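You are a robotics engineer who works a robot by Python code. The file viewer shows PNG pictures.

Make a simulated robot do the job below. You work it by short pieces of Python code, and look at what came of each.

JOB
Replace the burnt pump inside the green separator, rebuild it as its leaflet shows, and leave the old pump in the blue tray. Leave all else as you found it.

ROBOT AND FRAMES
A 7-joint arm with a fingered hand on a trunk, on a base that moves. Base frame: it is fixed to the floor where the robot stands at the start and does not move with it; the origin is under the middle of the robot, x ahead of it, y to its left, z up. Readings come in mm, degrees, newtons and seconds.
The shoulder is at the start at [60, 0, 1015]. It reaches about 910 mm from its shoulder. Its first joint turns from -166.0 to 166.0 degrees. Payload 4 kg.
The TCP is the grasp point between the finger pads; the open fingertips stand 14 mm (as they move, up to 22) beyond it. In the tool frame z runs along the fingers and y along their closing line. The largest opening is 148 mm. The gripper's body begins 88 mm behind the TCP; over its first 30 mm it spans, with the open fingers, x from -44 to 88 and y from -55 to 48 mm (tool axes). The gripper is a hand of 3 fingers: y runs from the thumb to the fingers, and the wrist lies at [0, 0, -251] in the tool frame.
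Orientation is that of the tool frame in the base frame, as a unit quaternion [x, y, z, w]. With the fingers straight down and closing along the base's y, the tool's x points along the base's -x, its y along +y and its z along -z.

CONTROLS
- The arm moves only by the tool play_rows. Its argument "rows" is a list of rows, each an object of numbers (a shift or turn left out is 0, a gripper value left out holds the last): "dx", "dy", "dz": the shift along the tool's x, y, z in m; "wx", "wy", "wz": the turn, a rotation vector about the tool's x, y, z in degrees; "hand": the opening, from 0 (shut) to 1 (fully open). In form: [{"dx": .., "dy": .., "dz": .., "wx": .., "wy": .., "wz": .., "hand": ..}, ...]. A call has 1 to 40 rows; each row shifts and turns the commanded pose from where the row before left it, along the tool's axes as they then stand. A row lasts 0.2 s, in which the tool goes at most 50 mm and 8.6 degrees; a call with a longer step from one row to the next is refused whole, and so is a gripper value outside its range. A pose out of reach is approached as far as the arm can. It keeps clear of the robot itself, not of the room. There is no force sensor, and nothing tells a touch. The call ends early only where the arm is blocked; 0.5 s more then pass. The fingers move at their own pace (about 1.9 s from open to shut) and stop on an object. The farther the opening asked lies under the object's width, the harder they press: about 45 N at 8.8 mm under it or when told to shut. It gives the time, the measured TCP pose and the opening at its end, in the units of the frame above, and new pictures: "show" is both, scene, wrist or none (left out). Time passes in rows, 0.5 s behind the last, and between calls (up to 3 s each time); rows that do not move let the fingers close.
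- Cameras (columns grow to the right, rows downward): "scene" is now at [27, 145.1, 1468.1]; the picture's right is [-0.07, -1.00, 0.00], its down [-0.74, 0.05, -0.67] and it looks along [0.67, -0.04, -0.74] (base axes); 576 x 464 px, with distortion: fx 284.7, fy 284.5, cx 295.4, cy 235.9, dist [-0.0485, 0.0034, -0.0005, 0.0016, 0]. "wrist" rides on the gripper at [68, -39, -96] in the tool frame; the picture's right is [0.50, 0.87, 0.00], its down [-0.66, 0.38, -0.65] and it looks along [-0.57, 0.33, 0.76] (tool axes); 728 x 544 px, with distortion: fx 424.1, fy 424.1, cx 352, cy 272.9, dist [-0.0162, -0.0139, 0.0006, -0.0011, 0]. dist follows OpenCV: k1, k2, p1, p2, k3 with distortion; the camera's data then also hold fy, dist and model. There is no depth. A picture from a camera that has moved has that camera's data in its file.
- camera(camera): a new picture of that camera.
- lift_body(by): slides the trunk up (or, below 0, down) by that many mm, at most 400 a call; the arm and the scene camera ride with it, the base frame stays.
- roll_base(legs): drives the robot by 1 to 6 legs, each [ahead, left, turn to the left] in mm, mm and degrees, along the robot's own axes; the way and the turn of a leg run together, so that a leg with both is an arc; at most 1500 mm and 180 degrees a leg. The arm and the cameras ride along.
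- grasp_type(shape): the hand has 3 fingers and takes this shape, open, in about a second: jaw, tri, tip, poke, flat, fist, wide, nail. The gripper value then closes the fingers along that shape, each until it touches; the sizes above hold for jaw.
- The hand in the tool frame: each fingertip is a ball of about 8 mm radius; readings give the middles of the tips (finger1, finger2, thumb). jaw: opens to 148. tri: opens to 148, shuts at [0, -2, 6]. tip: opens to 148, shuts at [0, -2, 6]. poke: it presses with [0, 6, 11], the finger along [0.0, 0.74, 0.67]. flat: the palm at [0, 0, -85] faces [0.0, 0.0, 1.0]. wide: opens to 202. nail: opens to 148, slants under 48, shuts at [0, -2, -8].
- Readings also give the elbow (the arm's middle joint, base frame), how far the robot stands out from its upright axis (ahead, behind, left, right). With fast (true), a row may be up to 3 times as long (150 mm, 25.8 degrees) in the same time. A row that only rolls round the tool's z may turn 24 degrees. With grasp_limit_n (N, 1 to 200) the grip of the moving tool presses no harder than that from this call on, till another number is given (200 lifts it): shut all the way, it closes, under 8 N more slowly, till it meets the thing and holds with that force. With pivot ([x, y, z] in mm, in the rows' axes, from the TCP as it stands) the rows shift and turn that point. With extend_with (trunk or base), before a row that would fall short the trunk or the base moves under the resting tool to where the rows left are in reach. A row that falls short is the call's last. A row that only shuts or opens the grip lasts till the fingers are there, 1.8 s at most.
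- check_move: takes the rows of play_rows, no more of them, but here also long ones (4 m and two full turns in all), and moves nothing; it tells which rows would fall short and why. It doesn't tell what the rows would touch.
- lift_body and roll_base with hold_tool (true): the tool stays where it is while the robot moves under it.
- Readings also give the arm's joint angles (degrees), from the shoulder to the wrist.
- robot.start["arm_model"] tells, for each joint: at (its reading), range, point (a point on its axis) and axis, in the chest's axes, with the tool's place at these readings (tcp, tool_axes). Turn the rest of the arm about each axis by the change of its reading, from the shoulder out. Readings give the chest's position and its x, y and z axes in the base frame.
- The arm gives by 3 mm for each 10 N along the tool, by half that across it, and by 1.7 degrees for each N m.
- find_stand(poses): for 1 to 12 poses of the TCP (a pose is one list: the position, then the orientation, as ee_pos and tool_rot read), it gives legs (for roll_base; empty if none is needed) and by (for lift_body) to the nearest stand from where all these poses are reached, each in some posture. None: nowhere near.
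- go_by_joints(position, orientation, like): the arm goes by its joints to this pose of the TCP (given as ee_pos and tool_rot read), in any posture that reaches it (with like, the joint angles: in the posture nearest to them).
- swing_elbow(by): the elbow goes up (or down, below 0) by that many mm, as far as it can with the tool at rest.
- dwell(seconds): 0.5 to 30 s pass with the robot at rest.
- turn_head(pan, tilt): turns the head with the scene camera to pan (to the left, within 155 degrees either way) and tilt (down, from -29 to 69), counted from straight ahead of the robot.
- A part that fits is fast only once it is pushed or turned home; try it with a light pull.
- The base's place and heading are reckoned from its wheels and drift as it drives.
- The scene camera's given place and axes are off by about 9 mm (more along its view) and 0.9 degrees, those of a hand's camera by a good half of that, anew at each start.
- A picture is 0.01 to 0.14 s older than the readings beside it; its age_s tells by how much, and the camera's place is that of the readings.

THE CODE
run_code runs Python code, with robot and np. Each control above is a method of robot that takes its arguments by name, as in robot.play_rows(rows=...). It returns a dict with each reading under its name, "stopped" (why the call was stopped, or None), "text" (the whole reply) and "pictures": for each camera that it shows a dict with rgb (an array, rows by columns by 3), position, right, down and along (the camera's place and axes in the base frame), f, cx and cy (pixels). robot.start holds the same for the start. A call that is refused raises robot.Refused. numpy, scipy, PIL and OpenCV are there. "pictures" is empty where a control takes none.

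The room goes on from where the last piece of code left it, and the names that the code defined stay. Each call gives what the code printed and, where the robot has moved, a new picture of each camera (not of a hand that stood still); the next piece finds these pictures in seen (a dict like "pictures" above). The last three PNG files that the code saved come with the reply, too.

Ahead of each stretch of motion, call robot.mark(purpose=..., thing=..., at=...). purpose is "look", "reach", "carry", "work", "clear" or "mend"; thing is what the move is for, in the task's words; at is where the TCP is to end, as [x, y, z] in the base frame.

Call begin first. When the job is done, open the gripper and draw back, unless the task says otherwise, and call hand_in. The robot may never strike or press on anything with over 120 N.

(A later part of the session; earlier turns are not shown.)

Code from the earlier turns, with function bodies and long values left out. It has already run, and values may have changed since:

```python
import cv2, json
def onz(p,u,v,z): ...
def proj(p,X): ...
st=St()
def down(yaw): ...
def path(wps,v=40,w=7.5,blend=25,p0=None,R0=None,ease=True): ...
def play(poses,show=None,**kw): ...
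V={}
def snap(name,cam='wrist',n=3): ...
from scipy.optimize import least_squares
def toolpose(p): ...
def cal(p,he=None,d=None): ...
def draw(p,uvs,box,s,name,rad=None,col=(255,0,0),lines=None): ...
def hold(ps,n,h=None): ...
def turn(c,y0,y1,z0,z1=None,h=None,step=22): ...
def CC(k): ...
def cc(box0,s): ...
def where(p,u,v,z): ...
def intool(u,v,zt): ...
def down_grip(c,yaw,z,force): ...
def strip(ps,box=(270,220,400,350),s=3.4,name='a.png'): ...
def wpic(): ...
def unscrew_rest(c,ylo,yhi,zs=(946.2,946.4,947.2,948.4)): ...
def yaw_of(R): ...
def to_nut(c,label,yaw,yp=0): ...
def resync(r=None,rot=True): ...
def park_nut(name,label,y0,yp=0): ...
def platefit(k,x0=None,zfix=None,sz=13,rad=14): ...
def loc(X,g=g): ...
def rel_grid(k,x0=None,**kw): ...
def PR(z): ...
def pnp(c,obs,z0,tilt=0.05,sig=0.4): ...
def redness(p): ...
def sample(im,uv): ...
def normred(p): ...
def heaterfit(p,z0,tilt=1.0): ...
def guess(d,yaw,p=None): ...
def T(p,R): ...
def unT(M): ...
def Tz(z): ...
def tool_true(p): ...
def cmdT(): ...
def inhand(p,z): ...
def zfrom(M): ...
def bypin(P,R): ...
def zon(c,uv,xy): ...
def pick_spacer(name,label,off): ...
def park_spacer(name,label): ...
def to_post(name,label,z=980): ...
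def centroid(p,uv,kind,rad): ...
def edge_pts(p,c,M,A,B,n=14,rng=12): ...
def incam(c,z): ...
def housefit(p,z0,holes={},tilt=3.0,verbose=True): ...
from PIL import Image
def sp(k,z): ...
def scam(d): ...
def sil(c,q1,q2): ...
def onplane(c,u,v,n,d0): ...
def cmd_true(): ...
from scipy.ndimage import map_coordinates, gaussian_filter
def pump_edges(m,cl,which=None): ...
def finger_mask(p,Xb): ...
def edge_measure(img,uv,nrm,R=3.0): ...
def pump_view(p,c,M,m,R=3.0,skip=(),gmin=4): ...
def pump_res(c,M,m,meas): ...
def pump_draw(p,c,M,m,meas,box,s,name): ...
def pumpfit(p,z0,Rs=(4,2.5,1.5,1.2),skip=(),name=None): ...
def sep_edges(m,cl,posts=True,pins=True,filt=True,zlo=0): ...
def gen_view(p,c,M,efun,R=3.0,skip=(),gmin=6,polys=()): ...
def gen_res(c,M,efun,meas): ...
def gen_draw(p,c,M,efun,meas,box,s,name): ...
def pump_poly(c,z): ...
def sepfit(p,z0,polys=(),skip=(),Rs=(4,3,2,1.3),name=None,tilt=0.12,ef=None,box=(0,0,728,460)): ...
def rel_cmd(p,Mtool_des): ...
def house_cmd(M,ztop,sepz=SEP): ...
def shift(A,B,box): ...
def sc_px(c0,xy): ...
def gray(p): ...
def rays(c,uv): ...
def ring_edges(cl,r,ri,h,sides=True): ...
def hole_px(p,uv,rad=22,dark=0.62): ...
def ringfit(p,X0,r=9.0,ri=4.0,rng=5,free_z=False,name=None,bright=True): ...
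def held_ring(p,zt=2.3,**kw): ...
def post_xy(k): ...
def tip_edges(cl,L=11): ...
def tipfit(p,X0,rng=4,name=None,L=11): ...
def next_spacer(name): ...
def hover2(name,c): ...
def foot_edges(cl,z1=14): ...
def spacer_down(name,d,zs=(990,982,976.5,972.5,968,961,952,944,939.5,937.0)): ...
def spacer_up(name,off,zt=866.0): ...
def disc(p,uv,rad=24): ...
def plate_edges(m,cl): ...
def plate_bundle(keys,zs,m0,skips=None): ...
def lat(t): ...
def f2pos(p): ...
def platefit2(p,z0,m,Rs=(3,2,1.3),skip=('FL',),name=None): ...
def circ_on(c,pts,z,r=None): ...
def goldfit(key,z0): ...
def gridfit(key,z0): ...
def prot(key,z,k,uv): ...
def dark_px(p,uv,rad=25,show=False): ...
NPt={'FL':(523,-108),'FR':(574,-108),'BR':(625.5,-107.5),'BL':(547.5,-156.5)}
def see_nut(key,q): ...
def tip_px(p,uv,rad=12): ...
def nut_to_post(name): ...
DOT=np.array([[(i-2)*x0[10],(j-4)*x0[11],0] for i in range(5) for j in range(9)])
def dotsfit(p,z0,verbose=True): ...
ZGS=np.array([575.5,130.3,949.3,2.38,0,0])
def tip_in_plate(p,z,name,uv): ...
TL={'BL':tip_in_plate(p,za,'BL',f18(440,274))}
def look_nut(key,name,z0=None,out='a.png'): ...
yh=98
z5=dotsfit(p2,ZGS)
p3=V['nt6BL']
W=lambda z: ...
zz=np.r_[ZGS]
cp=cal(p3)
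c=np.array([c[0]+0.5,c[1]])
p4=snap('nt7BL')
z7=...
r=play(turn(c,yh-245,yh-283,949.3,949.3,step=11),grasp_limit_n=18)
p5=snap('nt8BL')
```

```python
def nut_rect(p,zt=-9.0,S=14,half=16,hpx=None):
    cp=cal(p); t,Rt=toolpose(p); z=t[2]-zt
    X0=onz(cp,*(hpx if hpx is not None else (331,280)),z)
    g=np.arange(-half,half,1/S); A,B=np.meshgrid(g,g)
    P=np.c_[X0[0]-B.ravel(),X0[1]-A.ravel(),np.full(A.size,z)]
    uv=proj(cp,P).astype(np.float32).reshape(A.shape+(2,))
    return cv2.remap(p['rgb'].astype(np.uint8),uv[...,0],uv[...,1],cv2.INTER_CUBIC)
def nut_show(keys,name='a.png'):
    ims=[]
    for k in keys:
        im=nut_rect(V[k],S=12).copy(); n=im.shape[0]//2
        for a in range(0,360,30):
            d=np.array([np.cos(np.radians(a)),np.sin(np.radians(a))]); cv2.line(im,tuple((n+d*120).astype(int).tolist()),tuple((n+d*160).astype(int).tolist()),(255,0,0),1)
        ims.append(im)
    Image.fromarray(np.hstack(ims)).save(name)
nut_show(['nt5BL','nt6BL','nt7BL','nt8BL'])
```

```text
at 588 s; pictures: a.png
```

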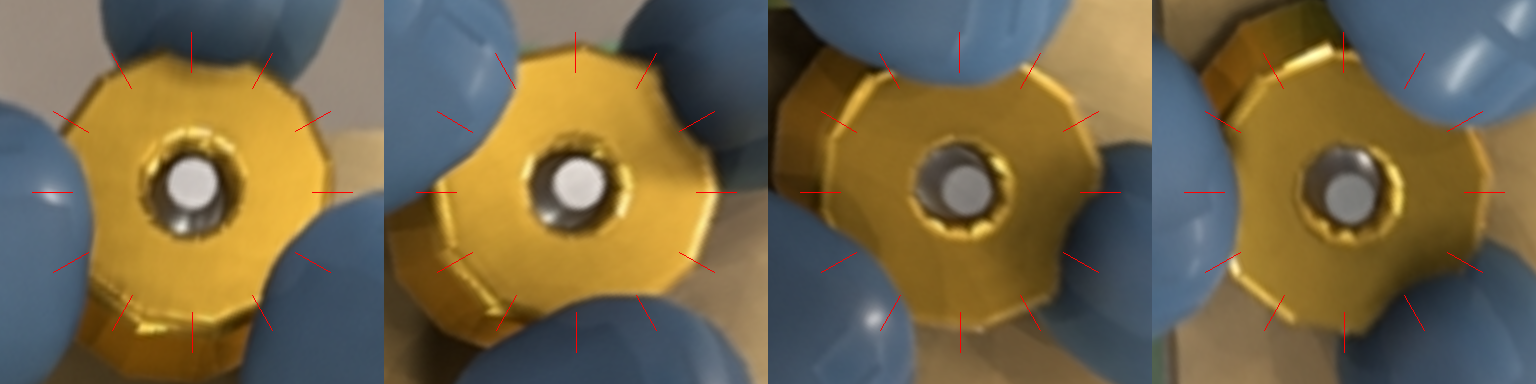

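```python
print(NPt)
def to_nut(name,y0):
    q=np.array(NPt[name][:2],float); g=st.p.copy()
    robot.mark(purpose='clear',thing='nut',at=[g[0],g[1],985])
    r=play(hold([],1,37/148)+hold([],1),grasp_limit_n=12); print('  tips',r['fingertips'])
    robot.mark(purpose='reach',thing='nut',at=[q[0],q[1],850.2])
    f=lambda s:down(y0*(1-s))
    wps=[(g+[0,0,18],f(0.02),None,12),([g[0]+0.1*(q[0]-g[0]),g[1]+0.1*(q[1]-g[1]),995],f(0.2),None,30),([q[0],q[1]+15,990],f(0.72),None,42),([q[0],q[1],900],f(1),None,30),([q[0],q[1],870],f(1),None,14)]
    r=play(path(wps,w=8,blend=25)); return see_nut('pk'+name,q)
X,o=to_nut('FR',yh-283)
```

```text
{'FL': (523, -108), 'FR': (574, -108), 'BR': (625.5, -107.5), 'BL': (547.5, -156.5)}
t 590.0 pos [617.4, 207.2, 949.9] err [1.05 0.5  0.6 ] rot err [-0.11  0.    0.07] w 37.3 J [-27.6, 13.1, -11.3, 123.4, 3.5, 43.7, 109.1]  
  tips [[22.8, 13.2, -8.6], [-23.4, 14.4, -8.0], [0.6, -26.8, -8.0]]
t 596.2 pos [571.1, -106.8, 869.6] err [-2.9  1.2 -0.4] rot err [ 0.11  0.11 -0.46] w 37.3 J [23.0, 24.7, -13.4, 125.7, 10.9, 30.9, -134.0]  
  nut [317.94 241.94] 393 [ 576.7  -109.42  858.7 ] [  3.83  -2.81 -10.83]
at 596 s; pictures: scene, wrist, b.png
```

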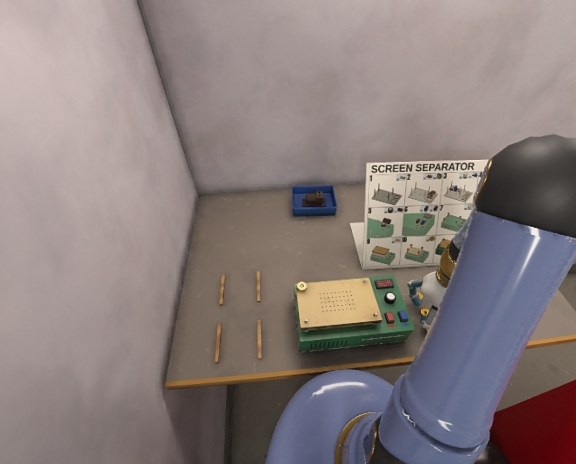

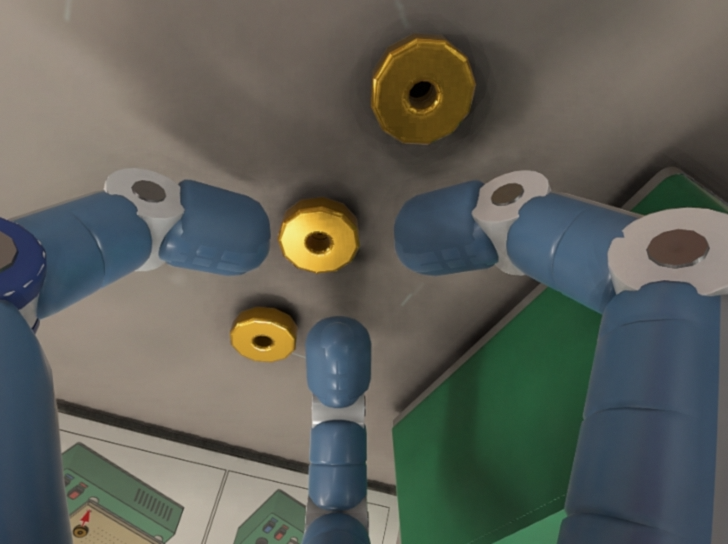

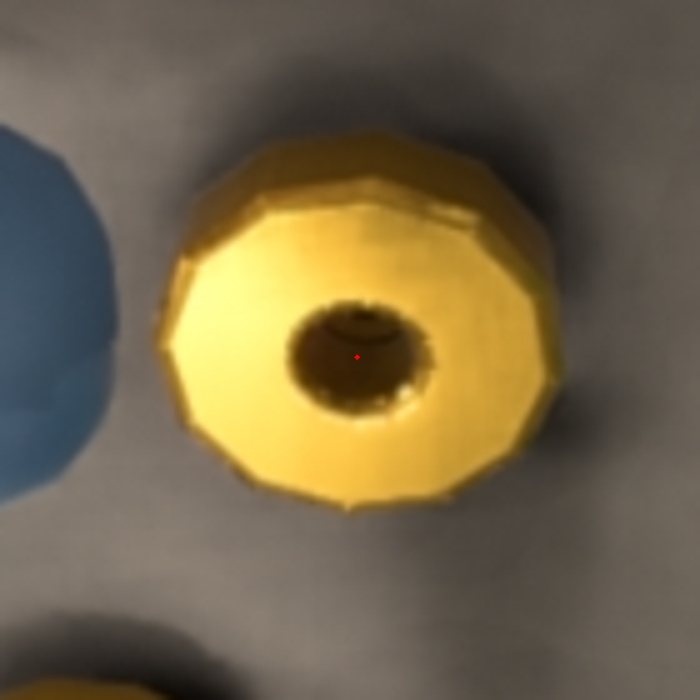

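```python
def pick_nut(name,o):
    t=st.p[:2]+o[:2]-np.array([0.5,-0.5]); robot.mark(purpose='reach',thing='nut',at=[t[0],t[1],850.2])
    ps=path([([t[0],t[1],860],down(0),None,5),([t[0],t[1],850.4],down(0),None,5)],blend=3); r=play(hold(ps,1))
    r=play(hold([],1,0.0),grasp_limit_n=12); print('  tips',r['fingertips'])
    p=snap('gr'+name); hc,n=dark_px(p,(329,282)); print('  nut px',hc,n,intool(*hc,-8.6)); return r
r=pick_nut('FR',o)
if 19<r['opening']<24 if 'opening' in r else True:
    pass
print([k for k in r.keys()])
```

```text
t 597.7 pos [575.4, -110.8, 849.5] err [-1.93 -0.49 -0.9 ] rot err [ 0.11  0.11 -0.46] w 37.3 J [24.3, 28.0, -12.0, 125.0, 12.0, 28.3, -135.0]  
t 599.1 pos [575.3, -110.7, 849.4] err [-2.03 -0.39 -1.  ] rot err [ 0.11  0.11 -0.46] w 21.1 J [24.3, 28.0, -12.0, 125.0, 12.0, 28.3, -135.0]  
  tips [[15.4, 8.8, -9.0], [-14.6, 7.8, -8.3], [-0.1, -18.8, -9.4]]
  nut px [328.16 281.68] 382 [-1.    0.01 -8.6 ]
['stopped', 'text', 'time_s', 'ee_pos', 'tool_rot', 'gripper_width', 'shape', 'fingertips', 'joint angles', 'elbow', "joints allow a turn about the tool's z of", 'trunk travel left (down, up)', 'robot x, y, heading', 'stands out', 'chest position', 'chest axes', 'head pan, tilt', 'pictures']
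at 599 s; pictures: scene, wrist
```

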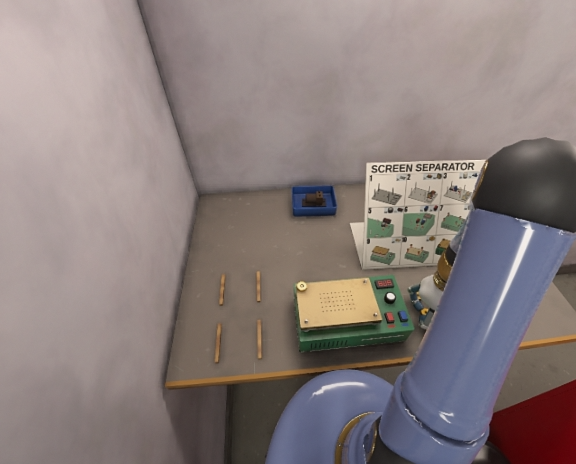

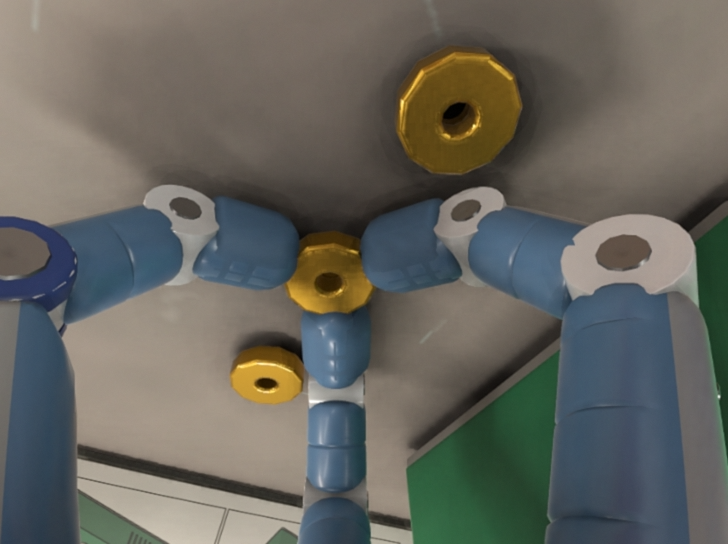

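```python
p,hc=nut_to_post('FR')
try: zF=dotsfit(p,z5)
except Exception as e: print('fit',e)
```

```text
t 602.2 pos [532.8, 52.7, 986.2] err [-2.13  1.2   0.2 ] rot err [-0.03 -0.16 -0.26] w 20.1 J [11.5, -6.0, 1.2, 138.4, 0.1, 47.4, -167.0]  
  tips [[14.2, 7.7, -10.3], [-14.0, 6.8, -9.3], [-0.1, -18.8, -9.4]]  a turn about the tool's z of: [340.0, 0.0]
  nut px [326.2  281.55] 337 [-1.22 -0.47 -8.6 ] tip predicted px [331.74 200.88] tcp [533.91  53.59 986.48]
  dots [574.93 131.8  949.28   2.39   0.01   0.01] 6 rms 0.4
at 602 s; pictures: scene, wrist, a.png
```

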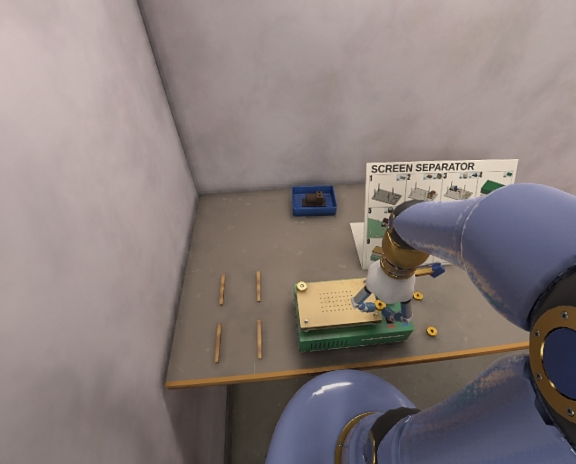

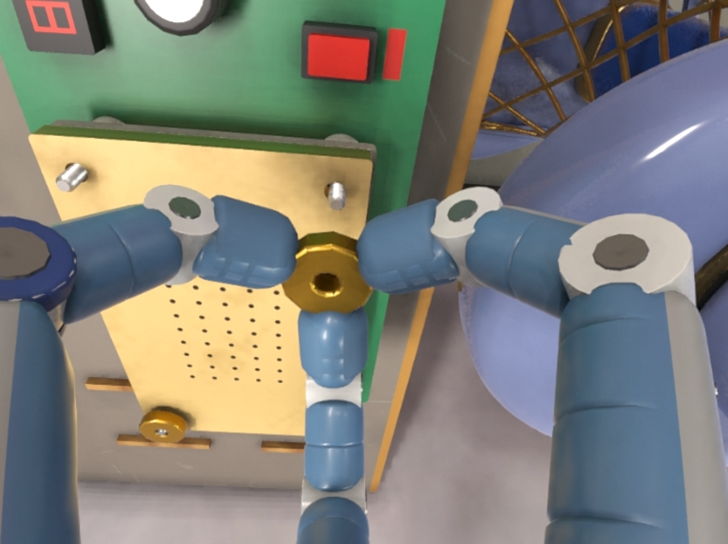

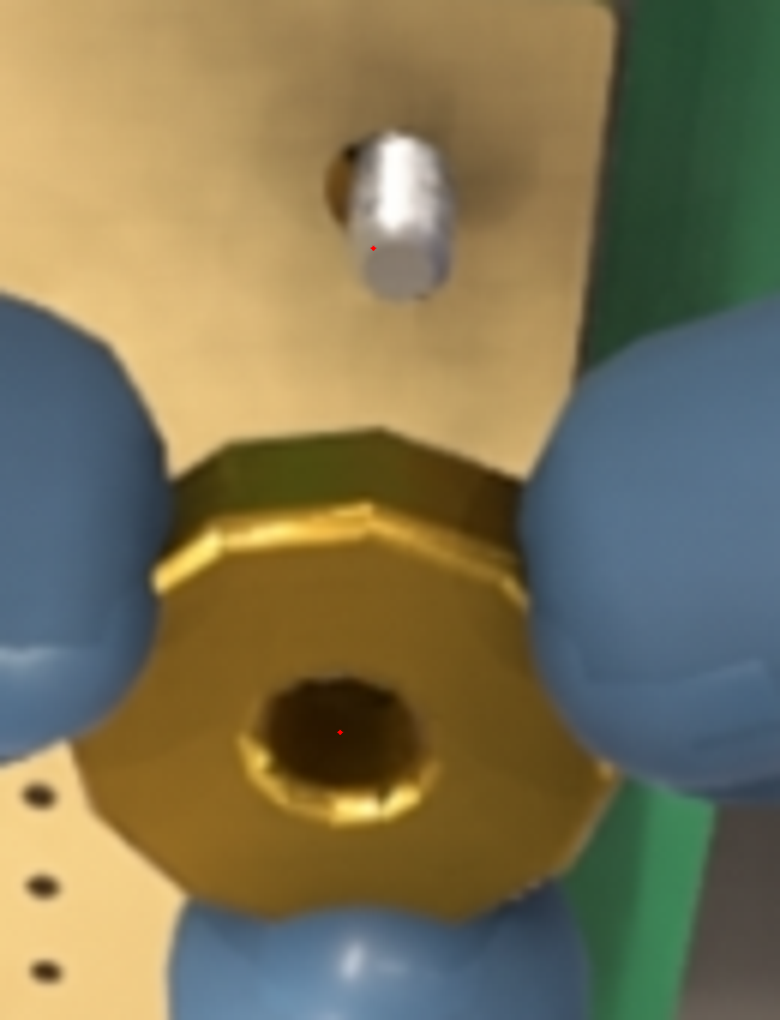

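```python
def dotsfit2(p,z0,verbose=True,rng=4):
    c=cal(p); rgb=p['rgb'].astype(float); g=gaussian_filter(rgb[...,0],0.7); z=np.array(z0,float)
    gold=gaussian_filter(((rgb[...,0]-rgb[...,2])>35).astype(float),3)
    bl=gaussian_filter(g,5)-gaussian_filter(g,1.5); bl=np.clip(bl/(gaussian_filter(g,5)+20),-0.05,None)*(gold>0.6)
    W=lambda z:DOT@Tz(z)[:3,:3].T+z[:3]
    Xb=W(z); uv=proj(c,Xb); vis=(uv[:,0]>12)&(uv[:,0]<716)&(uv[:,1]>12)&(uv[:,1]<532)&((Xb-c['position'])@c['along']>0.6*np.linalg.norm(Xb-c['position'],axis=1))
    vis&=map_coordinates(gold,uv.T[::-1],order=1,mode='nearest')>0.7
    if vis.sum()<5: print('  few dots',vis.sum()); return None
    G=np.arange(-rng,rng+.1,0.4)
    sc_=lambda d:map_coordinates(bl,proj(c,Xb[vis]+d).T[::-1],order=1,mode='nearest').sum()
    b=max(((sc_(np.array([a,b_,0])),a,b_) for a in G for b_ in G)); z[:2]+=b[1:]
    for it in range(2):
        uv=proj(c,W(z)); idx=[];U=[]
        for i in np.nonzero(vis)[0]:
            u,v=np.round(uv[i]).astype(int)
            if not(8<u<719 and 8<v<535): continue
            k=5 if np.linalg.norm(Xb[i]-c['position'])>150 else 7
            sub=g[v-k:v+k+1,u-k:u+k+1]; bg=np.percentile(sub,70); w=np.clip((bg-sub)/bg-0.2,0,None)
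            if w.max()<0.12 or (w>0).sum()>110 or w[0].max()>0 or w[-1].max()>0 or w[:,0].max()>0 or w[:,-1].max()>0: continue
            yy,xx=np.mgrid[-k:k+1,-k:k+1]; U.append([u+(w*xx).sum()/w.sum(),v+(w*yy).sum()/w.sum()]); idx.append(i)
        if len(idx)<4: print('  few dots found',len(idx)); return None
        s=least_squares(lambda q:np.r_[((proj(c,W(q)[idx])-np.array(U))/0.15).ravel(),q[4:]/0.08,(q[2]-z0[2])/0.8,(q[3]-z0[3])/0.3],z,loss='soft_l1'); z=s.x
    if verbose: print('  dots',z,len(idx),'rms',np.sqrt(np.mean(s.fun[:-4]**2)).round(2))
    return z
f18=cc((270,160),6)
p=V['nhFR']; zF=dotsfit2(p,ZGS)
TL['FR']=tip_in_plate(p,zF,'FR',f18(400,267)); print(TL)
Xt=(Tz(zF)@np.r_[TL['FR'],1])[:3]; Tt=tool_true(p); print('tip',Xt,'in tool',(np.linalg.inv(Tt)@np.r_[Xt,1])[:3])
for zt in (-8.6,-9.4,-10): print(zt,intool(*f18(341,745),zt))
print(st.p,toolpose(p)[0])
```

```text
dots [574.92 131.6  949.4    2.42  -0.02   0.14] 37 rms 0.33
{'BL': array([42.95, 76.71,  9.3 ]), 'FR': array([-44.91, -77.51,   9.3 ])}
tip [533.34  52.27 958.83] in tool [ 1.42  0.13 27.65]
-8.6 [-1.89 -0.04 -8.6 ]
-9.4 [-1.24 -0.35 -9.4 ]
-10 [ -0.75  -0.59 -10.  ]
[534.93  51.5  986.  ] [533.91  53.59 986.48]
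at 602 s; pictures: none, as the robot has not moved
```

```python
name='FR'; yh,yl=67,-268
d=Tt[:3,:3]@np.array([2.4,0.6,0]); c=st.p[:2]+d[:2]; print(d,c)
robot.mark(purpose='carry',thing='nut',at=[c[0],c[1],952.5])
r=play(hold(path([([c[0],c[1],974],down(yh),None,6),([c[0],c[1],962.5],down(yh),None,5)],blend=3),1))
def look_nut(key,name,z0=None,out='a.png'):
    p=snap(key,n=3); z=dotsfit2(p,ZGS if z0 is None else z0); cp=cal(p); t,Rt=toolpose(p)
    if z is not None:
        Xt=(Tz(z)@np.r_[TL[name],1])[:3]; print('  post in tool',(np.linalg.inv(tool_true(p))@np.r_[Xt,1])[:3],'post - tcp',(Xt-t)[:2],'tcp over plate',(t[2]-(Xt[2]-9.3)).round(2)); uv=proj(cp,[Xt])
    else: uv=[]
    draw(p,uv,(270,215,400,345),6,out); return p,z
p,z=look_nut('n1FR','FR')
```

```text
[-1.5  -1.97 -0.  ] [533.43  49.54]
t 603.9 pos [532.4, 51.6, 964.3] err [-1.03  2.06  1.8 ] rot err [ 0.03 -0.25 -0.41] w 20.1 J [11.6, -3.0, 0.9, 140.4, 0.1, 42.4, -167.3]  
  dots [575.43 131.39 949.52   2.35  -0.08   0.17] 45 rms 0.33
  post in tool [ 0.13 -0.03  4.86] post - tcp [-0.01 -0.14] tcp over plate 14.15
at 604 s; pictures: scene, wrist, a.png
```

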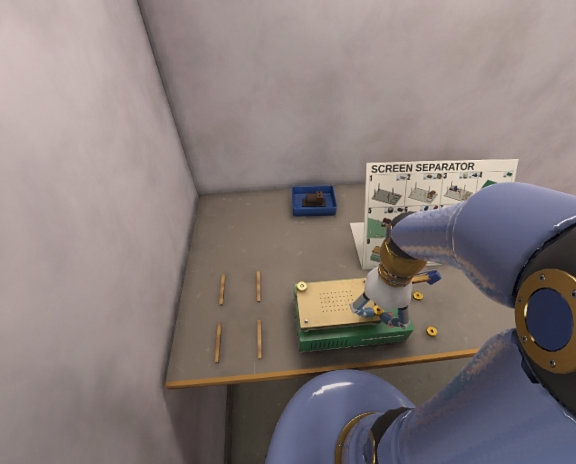

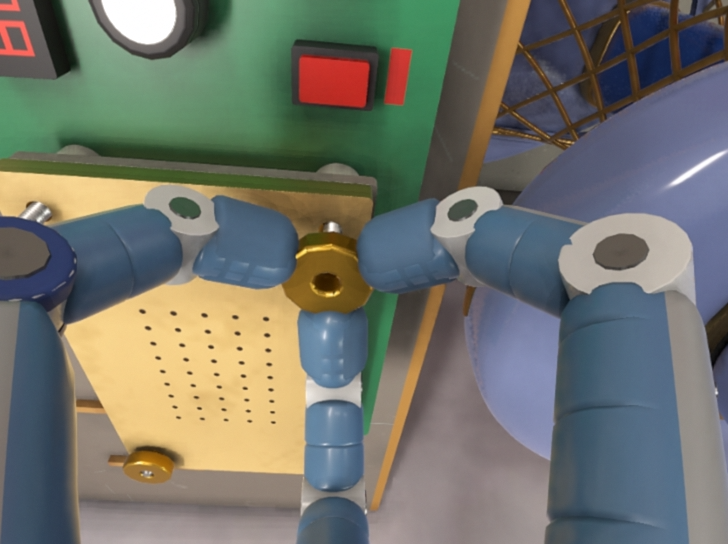

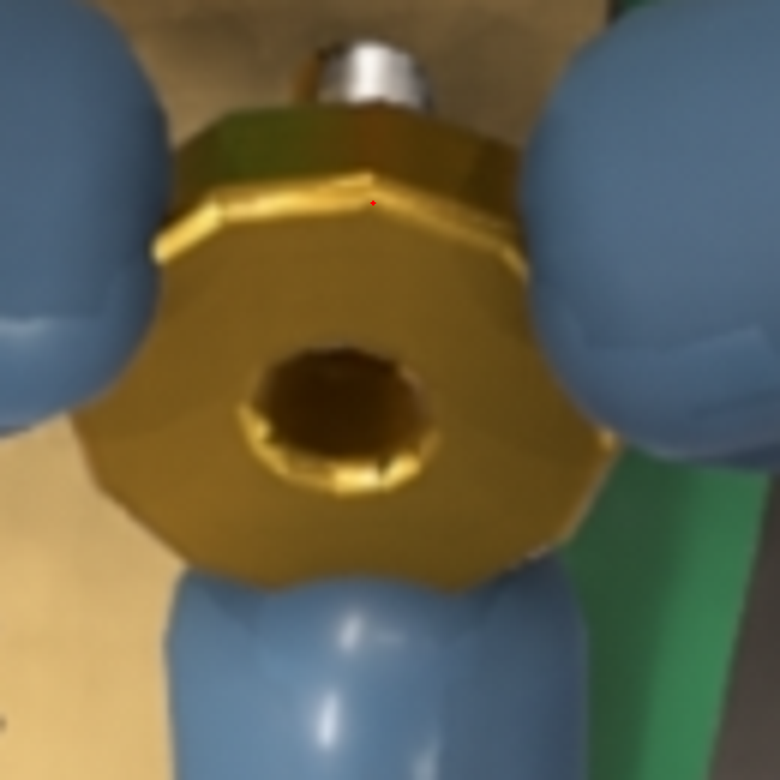

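```python
d=tool_true(p)[:3,:3]@np.array([1.15,0.5,0]); c=st.p[:2]+d[:2]; print(d,c)
r=play(hold(path([([c[0],c[1],959],down(yh),None,2),([c[0],c[1],952.3],down(yh),None,2.4)],blend=1),1)); print(r['fingertips'])
p,z=look_nut('n2FR','FR')
```

```text
[-0.92 -0.86 -0.  ] [532.51  48.68]
t 605.3 pos [531.0, 49.1, 955.6] err [-1.51  0.42  3.3 ] rot err [ 0.03 -0.25 -0.41] w 19.1 J [11.7, -1.9, 0.7, 141.3, 0.1, 40.4, -167.6]  
[[13.0, 6.9, -8.9], [-12.1, 6.4, -9.4], [0.3, -16.5, -9.9]]
  dots [575.29 131.07 949.45   2.35  -0.05   0.24] 45 rms 0.31
  post in tool [-1.35 -0.48 -3.63] post - tcp [0.96 1.06] tcp over plate 5.67
at 605 s; pictures: scene, wrist, a.png
```

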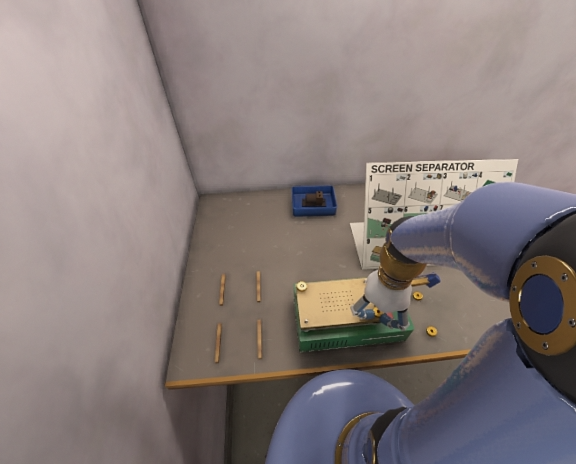

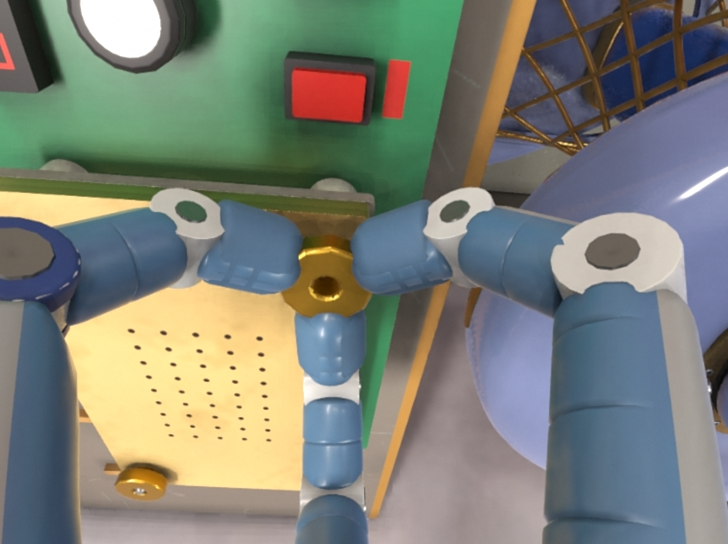

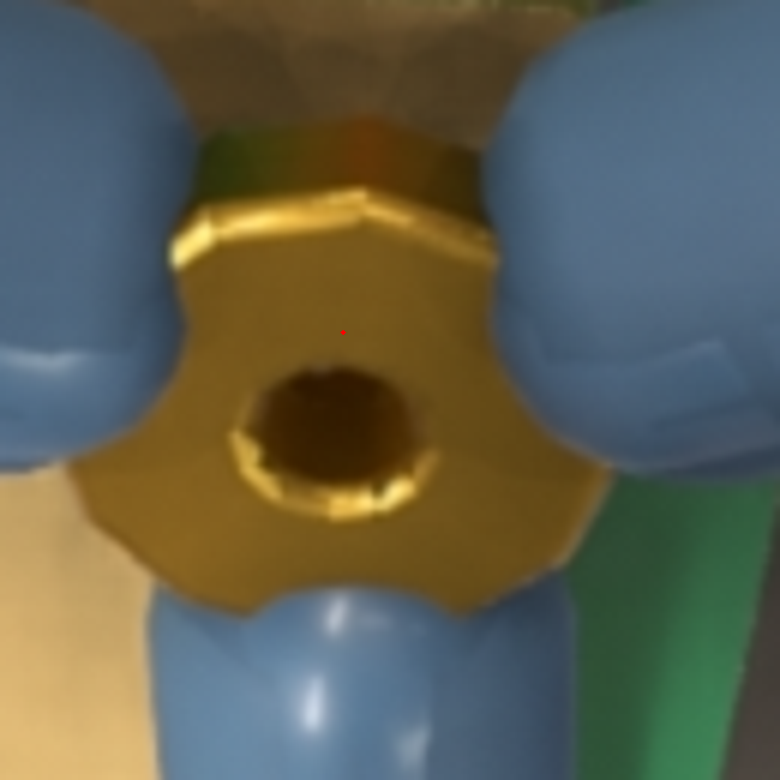

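```python
ks=[k for k in V if 'BL' in k]; print(ks)
for k in ks[-18:]:
    q=V[k]; print(k,np.round(q['ee'],1),q['tips'])
for zt in (-10,-10.5,-11,-11.5): print(zt,intool(*cc((270,215),6)(335,441),zt))
```

```text
['relBL', 'hovBL', 'sgBL', 'slBL', 'relsBL', 'sqBL', 'shBL', 'sdBL', 'n0BL', 'n1BL', 'nhBL', 'nlBL', 'nsBL', 'ns2BL', 'ns3BL', 'nt1BL', 'nt1bBL', 'nt2BL', 'nt2bBL', 'nt3BL', 'nt3bBL', 'nt4BL', 'nt4bBL', 'nt5BL', 'nt6BL', 'nt7BL', 'nt8BL']
n1BL [ 549.2 -159.3  851.2] [[14.9, 8.8, -8.7], [-13.7, 8.2, -9.2], [0.2, -17.3, -9.5]]
nhBL [617.  211.1 985.3] [[15.0, 8.5, -8.2], [-13.6, 7.6, -9.5], [-0.3, -19.7, -8.7]]
nlBL [614.9 209.4 963.2] [[15.0, 8.5, -8.2], [-14.7, 7.5, -9.5], [-0.3, -19.7, -8.7]]
nsBL [615.6 206.2 955.1] [[15.0, 8.5, -8.2], [-13.5, 7.2, -10.7], [-0.3, -19.7, -8.7]]
ns2BL [615.4 206.7 955.1] [[15.0, 8.5, -8.2], [-15.2, 7.0, -9.7], [-0.3, -19.7, -8.7]]
ns3BL [614.3 207.3 952.2] [[15.0, 8.5, -8.2], [-15.5, 6.9, -9.1], [-0.3, -19.7, -8.7]]
nt1BL [615.6 206.7 950.6] [[15.0, 8.5, -8.2], [-15.9, 7.9, -8.6], [-0.2, -17.9, -10.0]]
nt1bBL [615.  207.4 950.1] [[15.4, 9.1, -8.6], [-14.4, 7.7, -9.1], [0.1, -19.9, -9.2]]
nt2BL [615.8 207.1 950.5] [[13.8, 8.9, -8.6], [-13.3, 8.4, -8.8], [-0.5, -18.1, -7.9]]
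nt2bBL [615.5 207.5 949.2] [[14.7, 8.4, -9.2], [-14.1, 8.1, -8.7], [0.4, -19.5, -8.9]]
nt3BL [615.2 206.7 947.2] [[12.9, 8.5, -10.1], [-13.9, 9.5, -9.2], [0.4, -19.5, -8.9]]
nt3bBL [616.  207.6 948.8] [[14.4, 8.1, -9.0], [-13.8, 7.8, -8.8], [0.2, -19.1, -8.9]]
nt4BL [616.5 208.7 947. ] [[14.8, 9.0, -8.6], [-14.1, 10.1, -8.6], [0.0, -18.5, -8.4]]
nt4bBL [615.7 207.5 950.6] [[13.8, 8.5, -9.4], [-14.8, 9.3, -9.4], [0.0, -19.6, -9.1]]
nt5BL [617.4 207.5 949.7] [[13.8, 8.5, -9.4], [-14.8, 9.3, -9.4], [-0.3, -18.3, -9.0]]
nt6BL [618.2 206.3 949.6] [[15.2, 8.3, -9.9], [-14.8, 9.3, -9.4], [-0.3, -18.3, -9.0]]
nt7BL [618.1 206.3 949.8] [[16.8, 6.0, -8.8], [-13.6, 8.9, -8.5], [-0.3, -18.3, -9.0]]
nt8BL [618.1 206.3 949.7] [[16.4, 5.7, -9.1], [-13.7, 10.4, -8.4], [-0.3, -18.3, -9.0]]
-10 [ -2.26  -0.08 -10.  ]
-10.5 [ -1.84  -0.28 -10.5 ]
-11 [ -1.43  -0.47 -11.  ]
-11.5 [ -1.01  -0.67 -11.5 ]
at 605 s; pictures: none, as the robot has not moved
```

```python
strip([V[k] for k in ['nlBL','nsBL','ns2BL','ns3BL','nt1BL','nhFR','n1FR','n2FR']],s=2.9)
for k in ['nlBL','nsBL','ns2BL','ns3BL','nt1BL']:
    p_=V[k]; z_=dotsfit2(p_,ZGS)
    if z_ is not None:
        Xt=(Tz(z_)@np.r_[TL['BL'],1])[:3]; print(k,(np.linalg.inv(tool_true(p_))@np.r_[Xt,1])[:3], dark_px(p_,(329,282)))
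```

```text
dots [576.98 129.7  949.55   2.33  -0.03   0.13] 27 rms 0.23
nlBL [ 1.05 -0.81  4.62] (array([327.06, 280.21]), 342)
  dots [576.07 129.65 949.27   2.45  -0.02   0.02] 21 rms 0.21
nsBL [-1.67 -0.96 -2.95] (array([327.73, 283.94]), 439)
  dots [576.65 129.76 948.73   2.39   0.06   0.12] 21 rms 0.22
ns2BL [-0.64 -0.85 -2.93] (array([326.34, 281.99]), 363)
  few dots found 2
  dots [576.59 129.59 947.74   2.23  -0.06   0.09] 8 rms 0.33
nt1BL [ 0.01 -0.7  -7.78] (array([327.39, 283.11]), 318)
at 605 s; pictures: a.png
```

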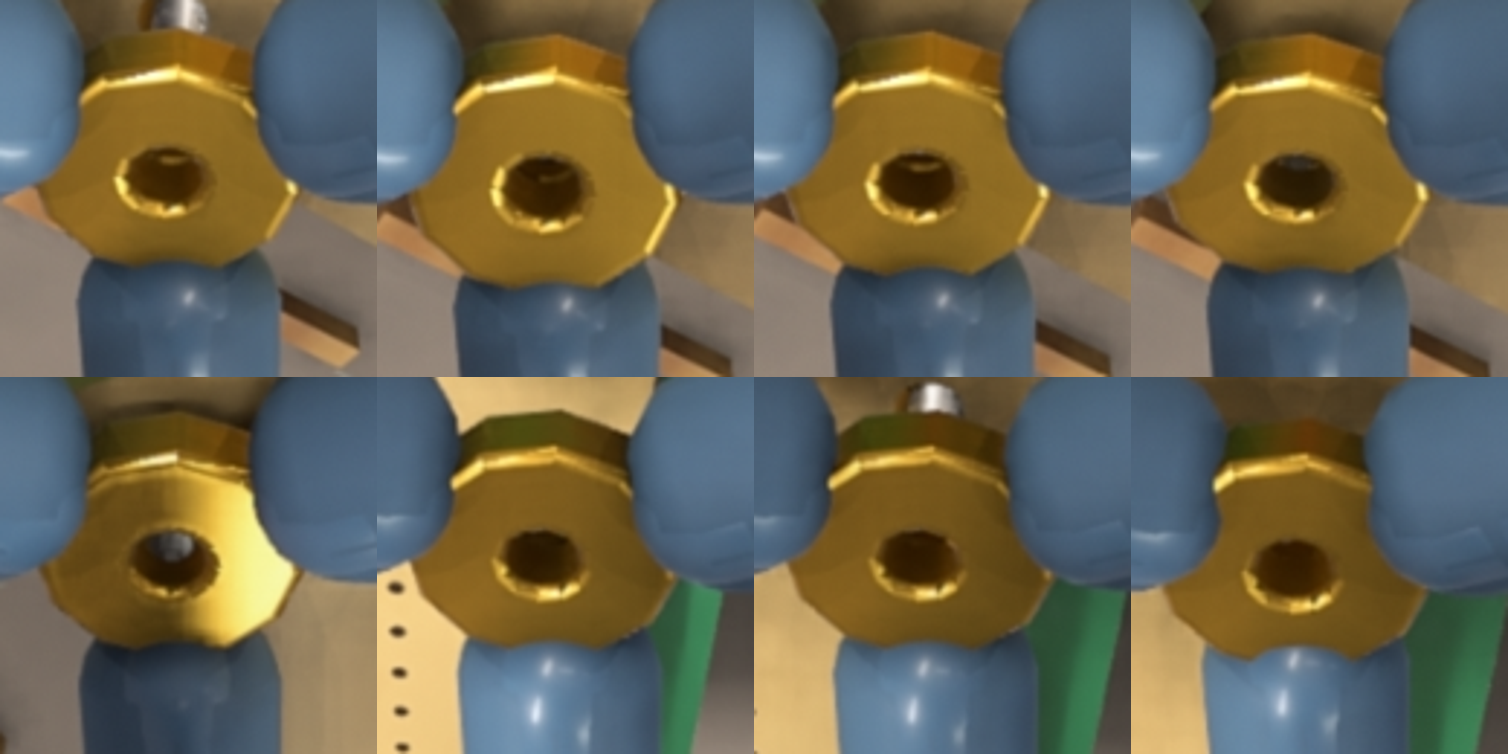

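```python
d=tool_true(V['n2FR'])[:3,:3]@np.array([-0.9,0.3,0]); c=st.p[:2]+d[:2]; print(d,c)
r=play(hold([(np.array([c[0],c[1],952.6]),down(yh),None),(np.array([c[0],c[1],952.3]),down(yh),None)],1)); print(r['fingertips'])
p,z=look_nut('n3FR','FR'); print(dark_px(p,(329,282)))
```

```text
[ 0.08  0.95 -0.  ] [532.59  49.63]
t 606.0 pos [531.0, 49.1, 955.7] err [-1.59 -0.53  3.4 ] rot err [ 0.03 -0.25 -0.41] w 19.1 J [11.7, -1.9, 0.7, 141.3, 0.1, 40.4, -167.6]  
[[13.0, 6.9, -8.9], [-12.1, 6.4, -9.4], [0.3, -16.5, -9.9]]
  dots [575.22 130.97 949.45   2.35  -0.05   0.23] 45 rms 0.32
  post in tool [-1.35 -0.46 -3.61] post - tcp [0.94 1.06] tcp over plate 5.69
(array([325.42, 285.23]), 356)
at 606 s; pictures: scene, wrist, a.png
```

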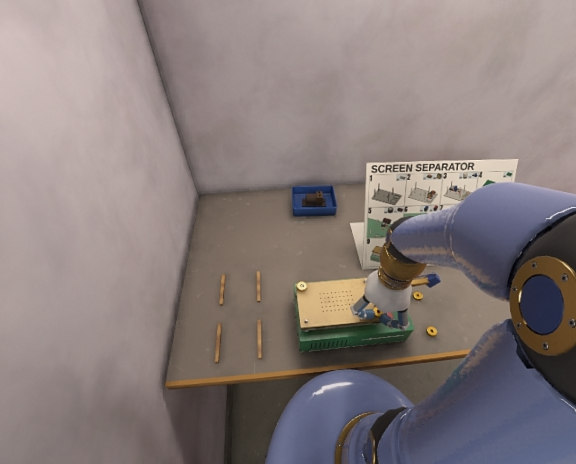

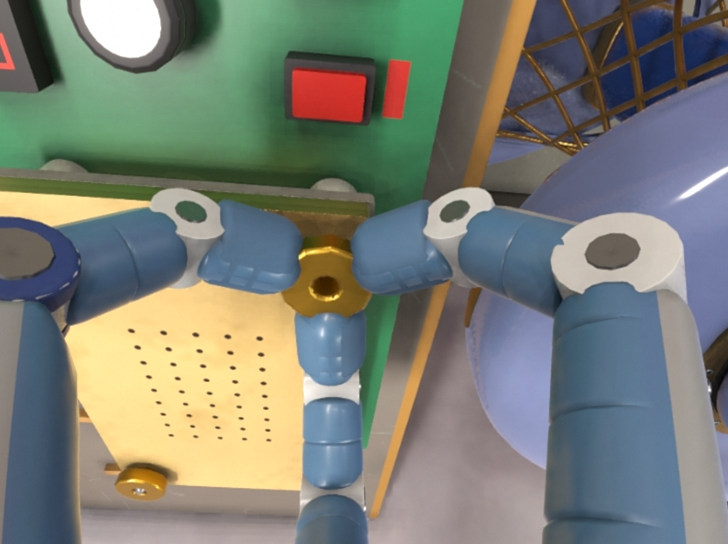

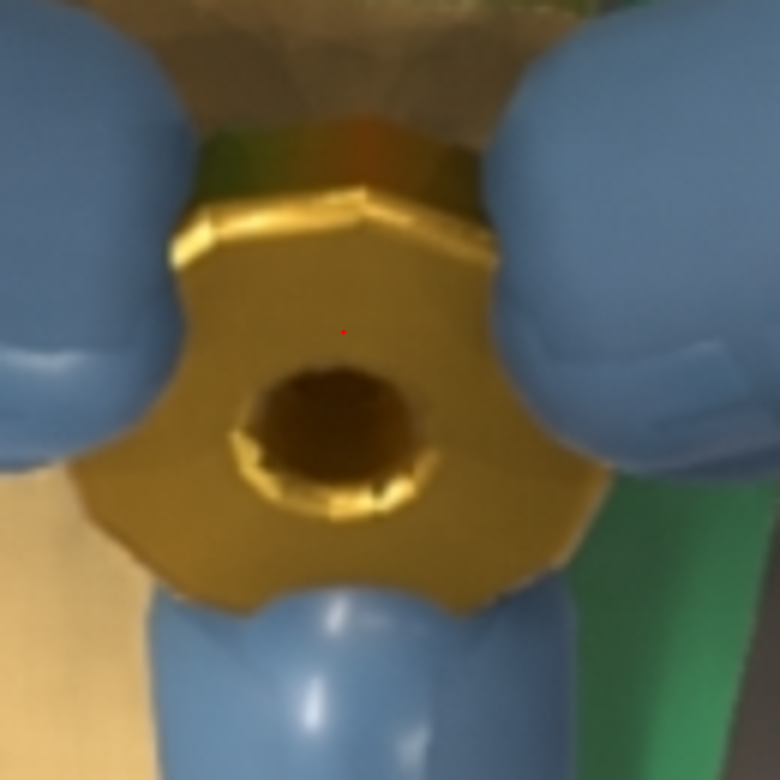

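```python
off=np.array([-0.6,-0.7,0]); cpost=c+down(yh).apply(off)[:2]; print(cpost)
def turn_about(cpost,off,y0,y1,z0,z1,step=8.2):
    n=int(np.ceil(abs(y1-y0)/step)); out=[]
    for i in range(1,n+1):
        y=y0+(y1-y0)*i/n; q=cpost-down(y).apply(off)[:2]; out.append((np.array([q[0],q[1],z0+(z1-z0)*i/n]),down(y),None))
    return out
robot.mark(purpose='work',thing='nut (screw on)',at=[cpost[0],cpost[1],951])
r=play(turn_about(cpost,off,yh,yh-80,952.3,952.0)); print(r['fingertips'])
p,z=look_nut('n4FR','FR'); print(dark_px(p,(329,282)))
```

```text
[533.47  49.9 ]
t 608.4 pos [530.6, 51.5, 953.6] err [-2.44  0.78  1.6 ] rot err [-0.24 -0.09 -0.09] w 19.0 J [12.4, -1.9, 2.0, 141.4, -0.2, 40.3, -87.3]  
[[13.0, 6.9, -8.9], [-12.7, 6.0, -8.5], [0.3, -16.5, -9.9]]
  dots [575.64 131.05 949.42   2.28   0.01   0.04] 34 rms 0.27
  post in tool [-2.12  0.74 -4.35] post - tcp [2.22 0.26] tcp over plate 4.95
(array([325.14, 286.86]), 492)
at 608 s; pictures: scene, wrist, a.png
```

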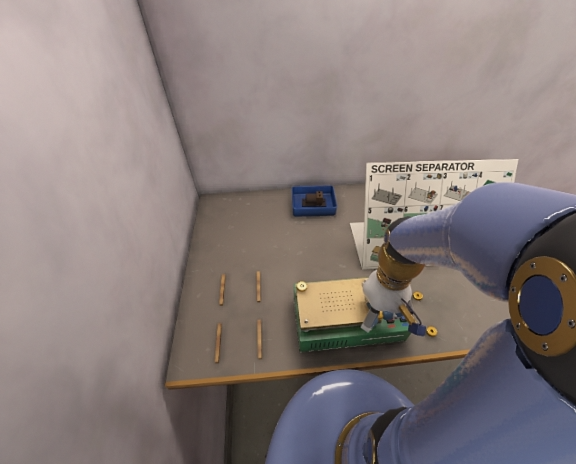

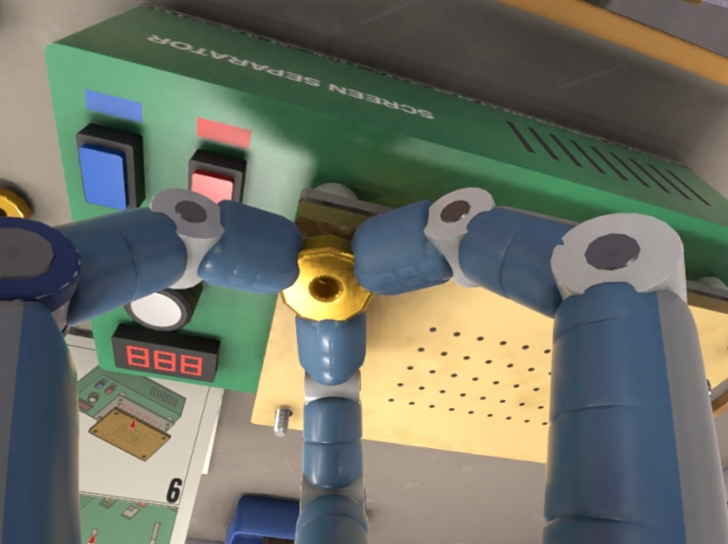

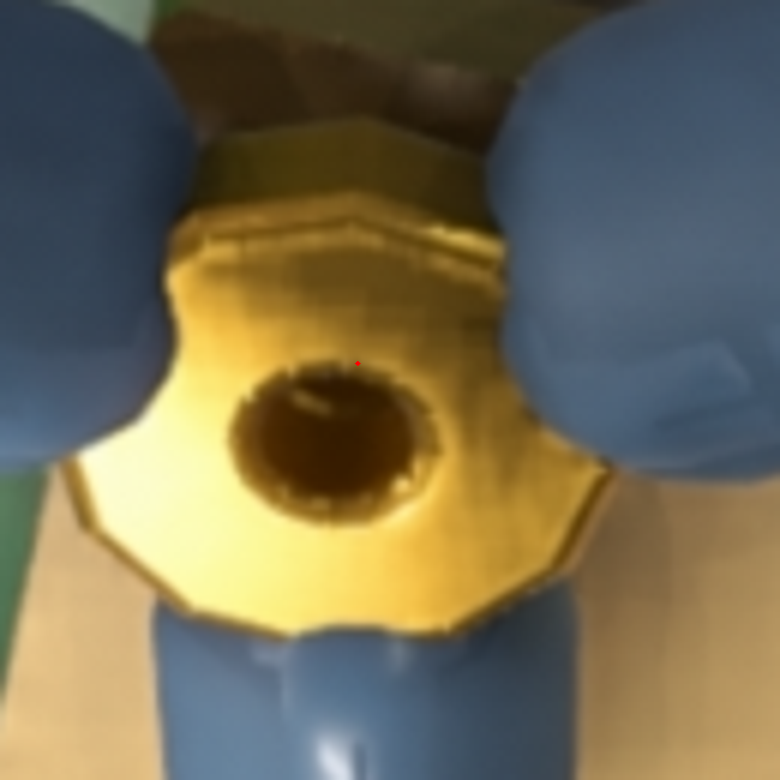

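```python
y1=yh-80
d=tool_true(p)[:3,:3]@np.array([-1.3,1.2,0]); c=st.p[:2]+d[:2]; print(d,c)
robot.mark(purpose='mend',thing='nut',at=[c[0],c[1],957.5])
r=play(hold([(np.array([st.p[0],st.p[1],955.0]),down(y1),None),(np.array([c[0],c[1],957.5]),down(y1),None)],1)); print(r['fingertips'])
p,z=look_nut('n5FR','FR'); print(dark_px(p,(329,282)))
```

```text
[1.54 0.88 0.  ] [534.58  51.6 ]
t 609.1 pos [533.3, 53.1, 958.2] err [-1.28  1.5   0.7 ] rot err [-0.24 -0.09 -0.09] w 17.8 J [12.3, -2.2, 2.1, 140.8, -0.2, 41.3, -87.0]  
[[13.0, 6.9, -8.9], [-13.2, 6.0, -8.7], [-0.1, -16.8, -9.4]]
  dots [575.01 131.29 948.29   2.38  -0.09   0.18] 36 rms 0.26
  post in tool [-0.38 -0.73 -0.5 ] post - tcp [ 0.21 -0.8 ] tcp over plate 8.8
(array([325.38, 285.08]), 422)
at 609 s; pictures: scene, wrist, a.png
```

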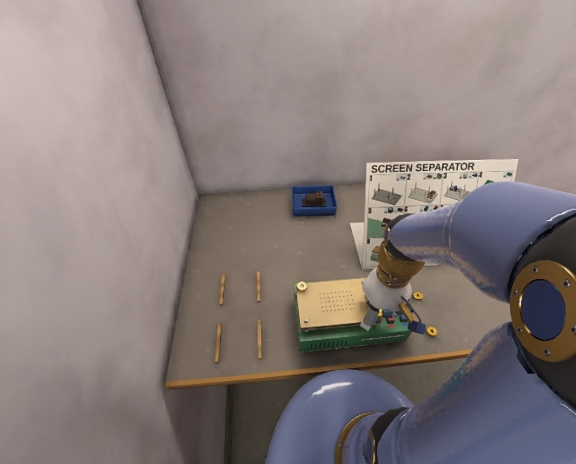

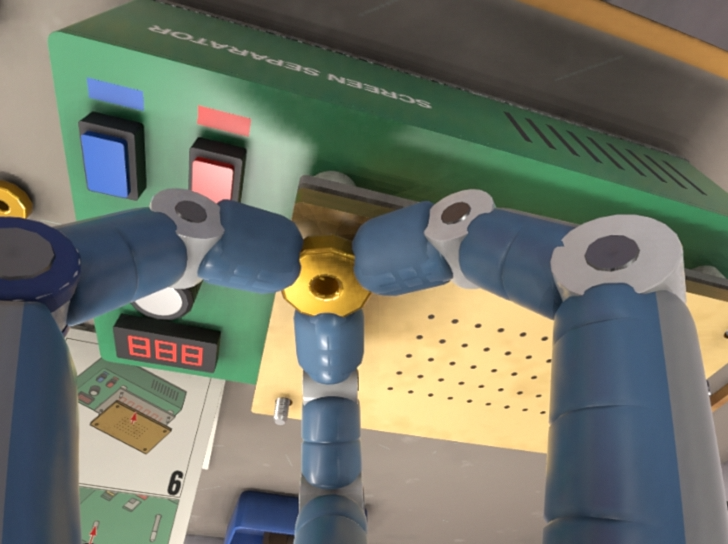

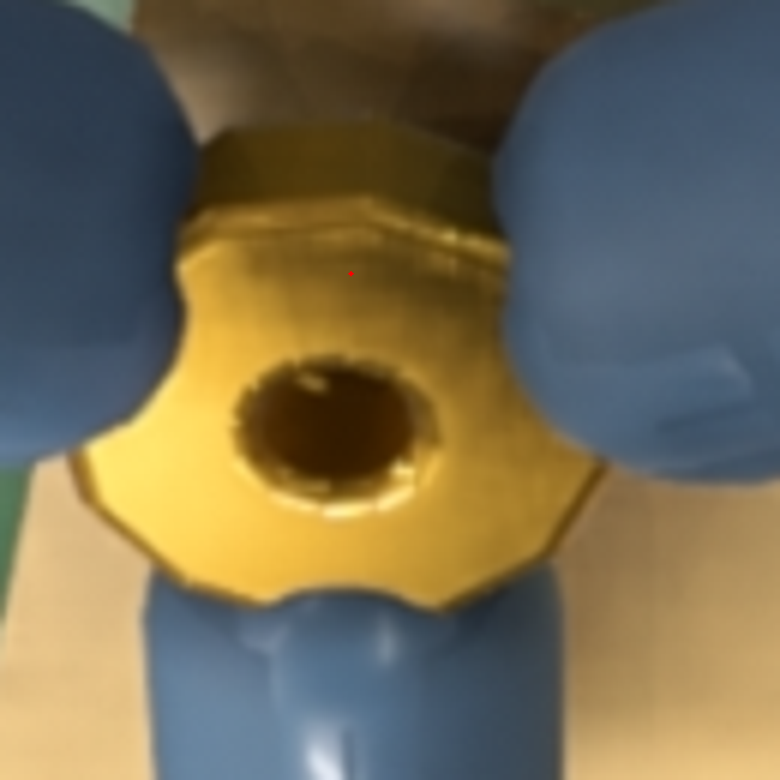

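```python
robot.mark(purpose='carry',thing='nut',at=[c[0],c[1],952])
r=play(hold(path([([c[0],c[1],952.3],down(y1),None,1.8)],blend=1),1)); print(r['fingertips'])
p,z=look_nut('n6FR','FR'); print(dark_px(p,(329,282)))
```

```text
t 610.2 pos [534.2, 52.6, 952.3] err [-0.38  1.    0.  ] rot err [-0.11  0.01 -0.09] w 17.7 J [12.2, -1.4, 2.1, 141.0, -0.2, 40.2, -86.9]  
[[14.0, 6.7, -8.9], [-13.2, 6.0, -8.7], [-0.1, -16.8, -9.4]]
  dots [576.85 131.88 948.38   2.43   0.11   0.07] 34 rms 0.25
  post in tool [ 0.15 -1.19 -5.25] post - tcp [-0.42 -1.11] tcp over plate 4.05
(array([325.63, 284.24]), 453)
at 610 s; pictures: scene, wrist, a.png
```

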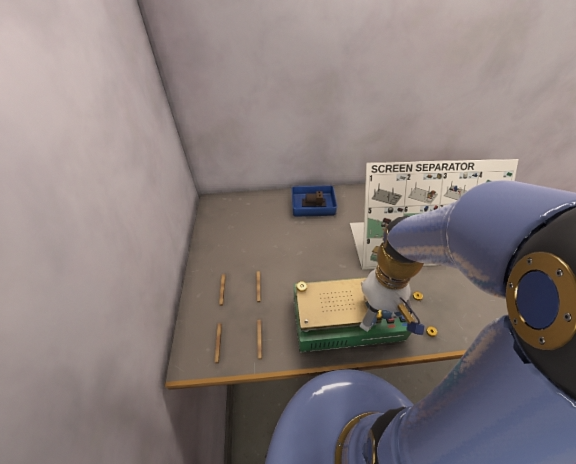

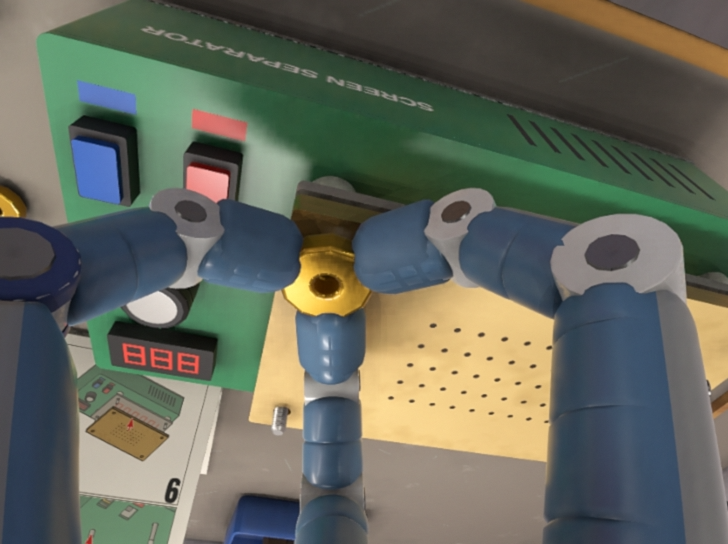

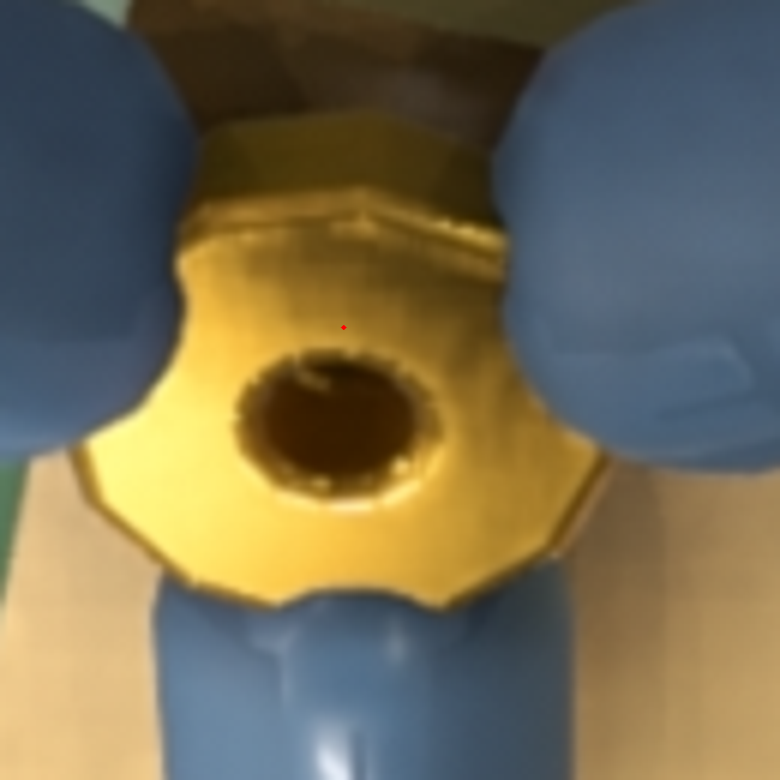

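```python
c=c+np.array([-0.3,-0.5])
robot.mark(purpose='work',thing='nut (screw on)',at=[c[0],c[1],949.8])
ps=[(np.array([c[0],c[1],951.2]),down(y1),None),(np.array([c[0],c[1],950.3]),down(y1),None)]+turn(c,y1,-266,950.2,949.9,step=20)
r=play(ps); print(r['fingertips'])
p,z=look_nut('n7FR','FR'); print(dark_px(p,(329,282)))
```

```text
t 613.8 pos [533.1, 49.9, 949.0] err [-1.18 -1.2  -0.9 ] rot err [ 0.17 -0.16 -0.19] w 17.4 J [14.2, -0.9, 3.6, 141.5, 0.1, 39.4, 165.6]  
[[14.2, 8.2, -8.9], [-13.4, 6.8, -8.6], [-0.3, -15.8, -9.2]]
  dots [574.82 131.55 949.03   2.31  -0.1    0.19] 25 rms 0.29
  post in tool [ 0.82 -0.18 -9.25] post - tcp [ 0.22 -0.79] tcp over plate 0.05
(array([330.11, 287.19]), 263)
at 614 s; pictures: scene, wrist, a.png
```

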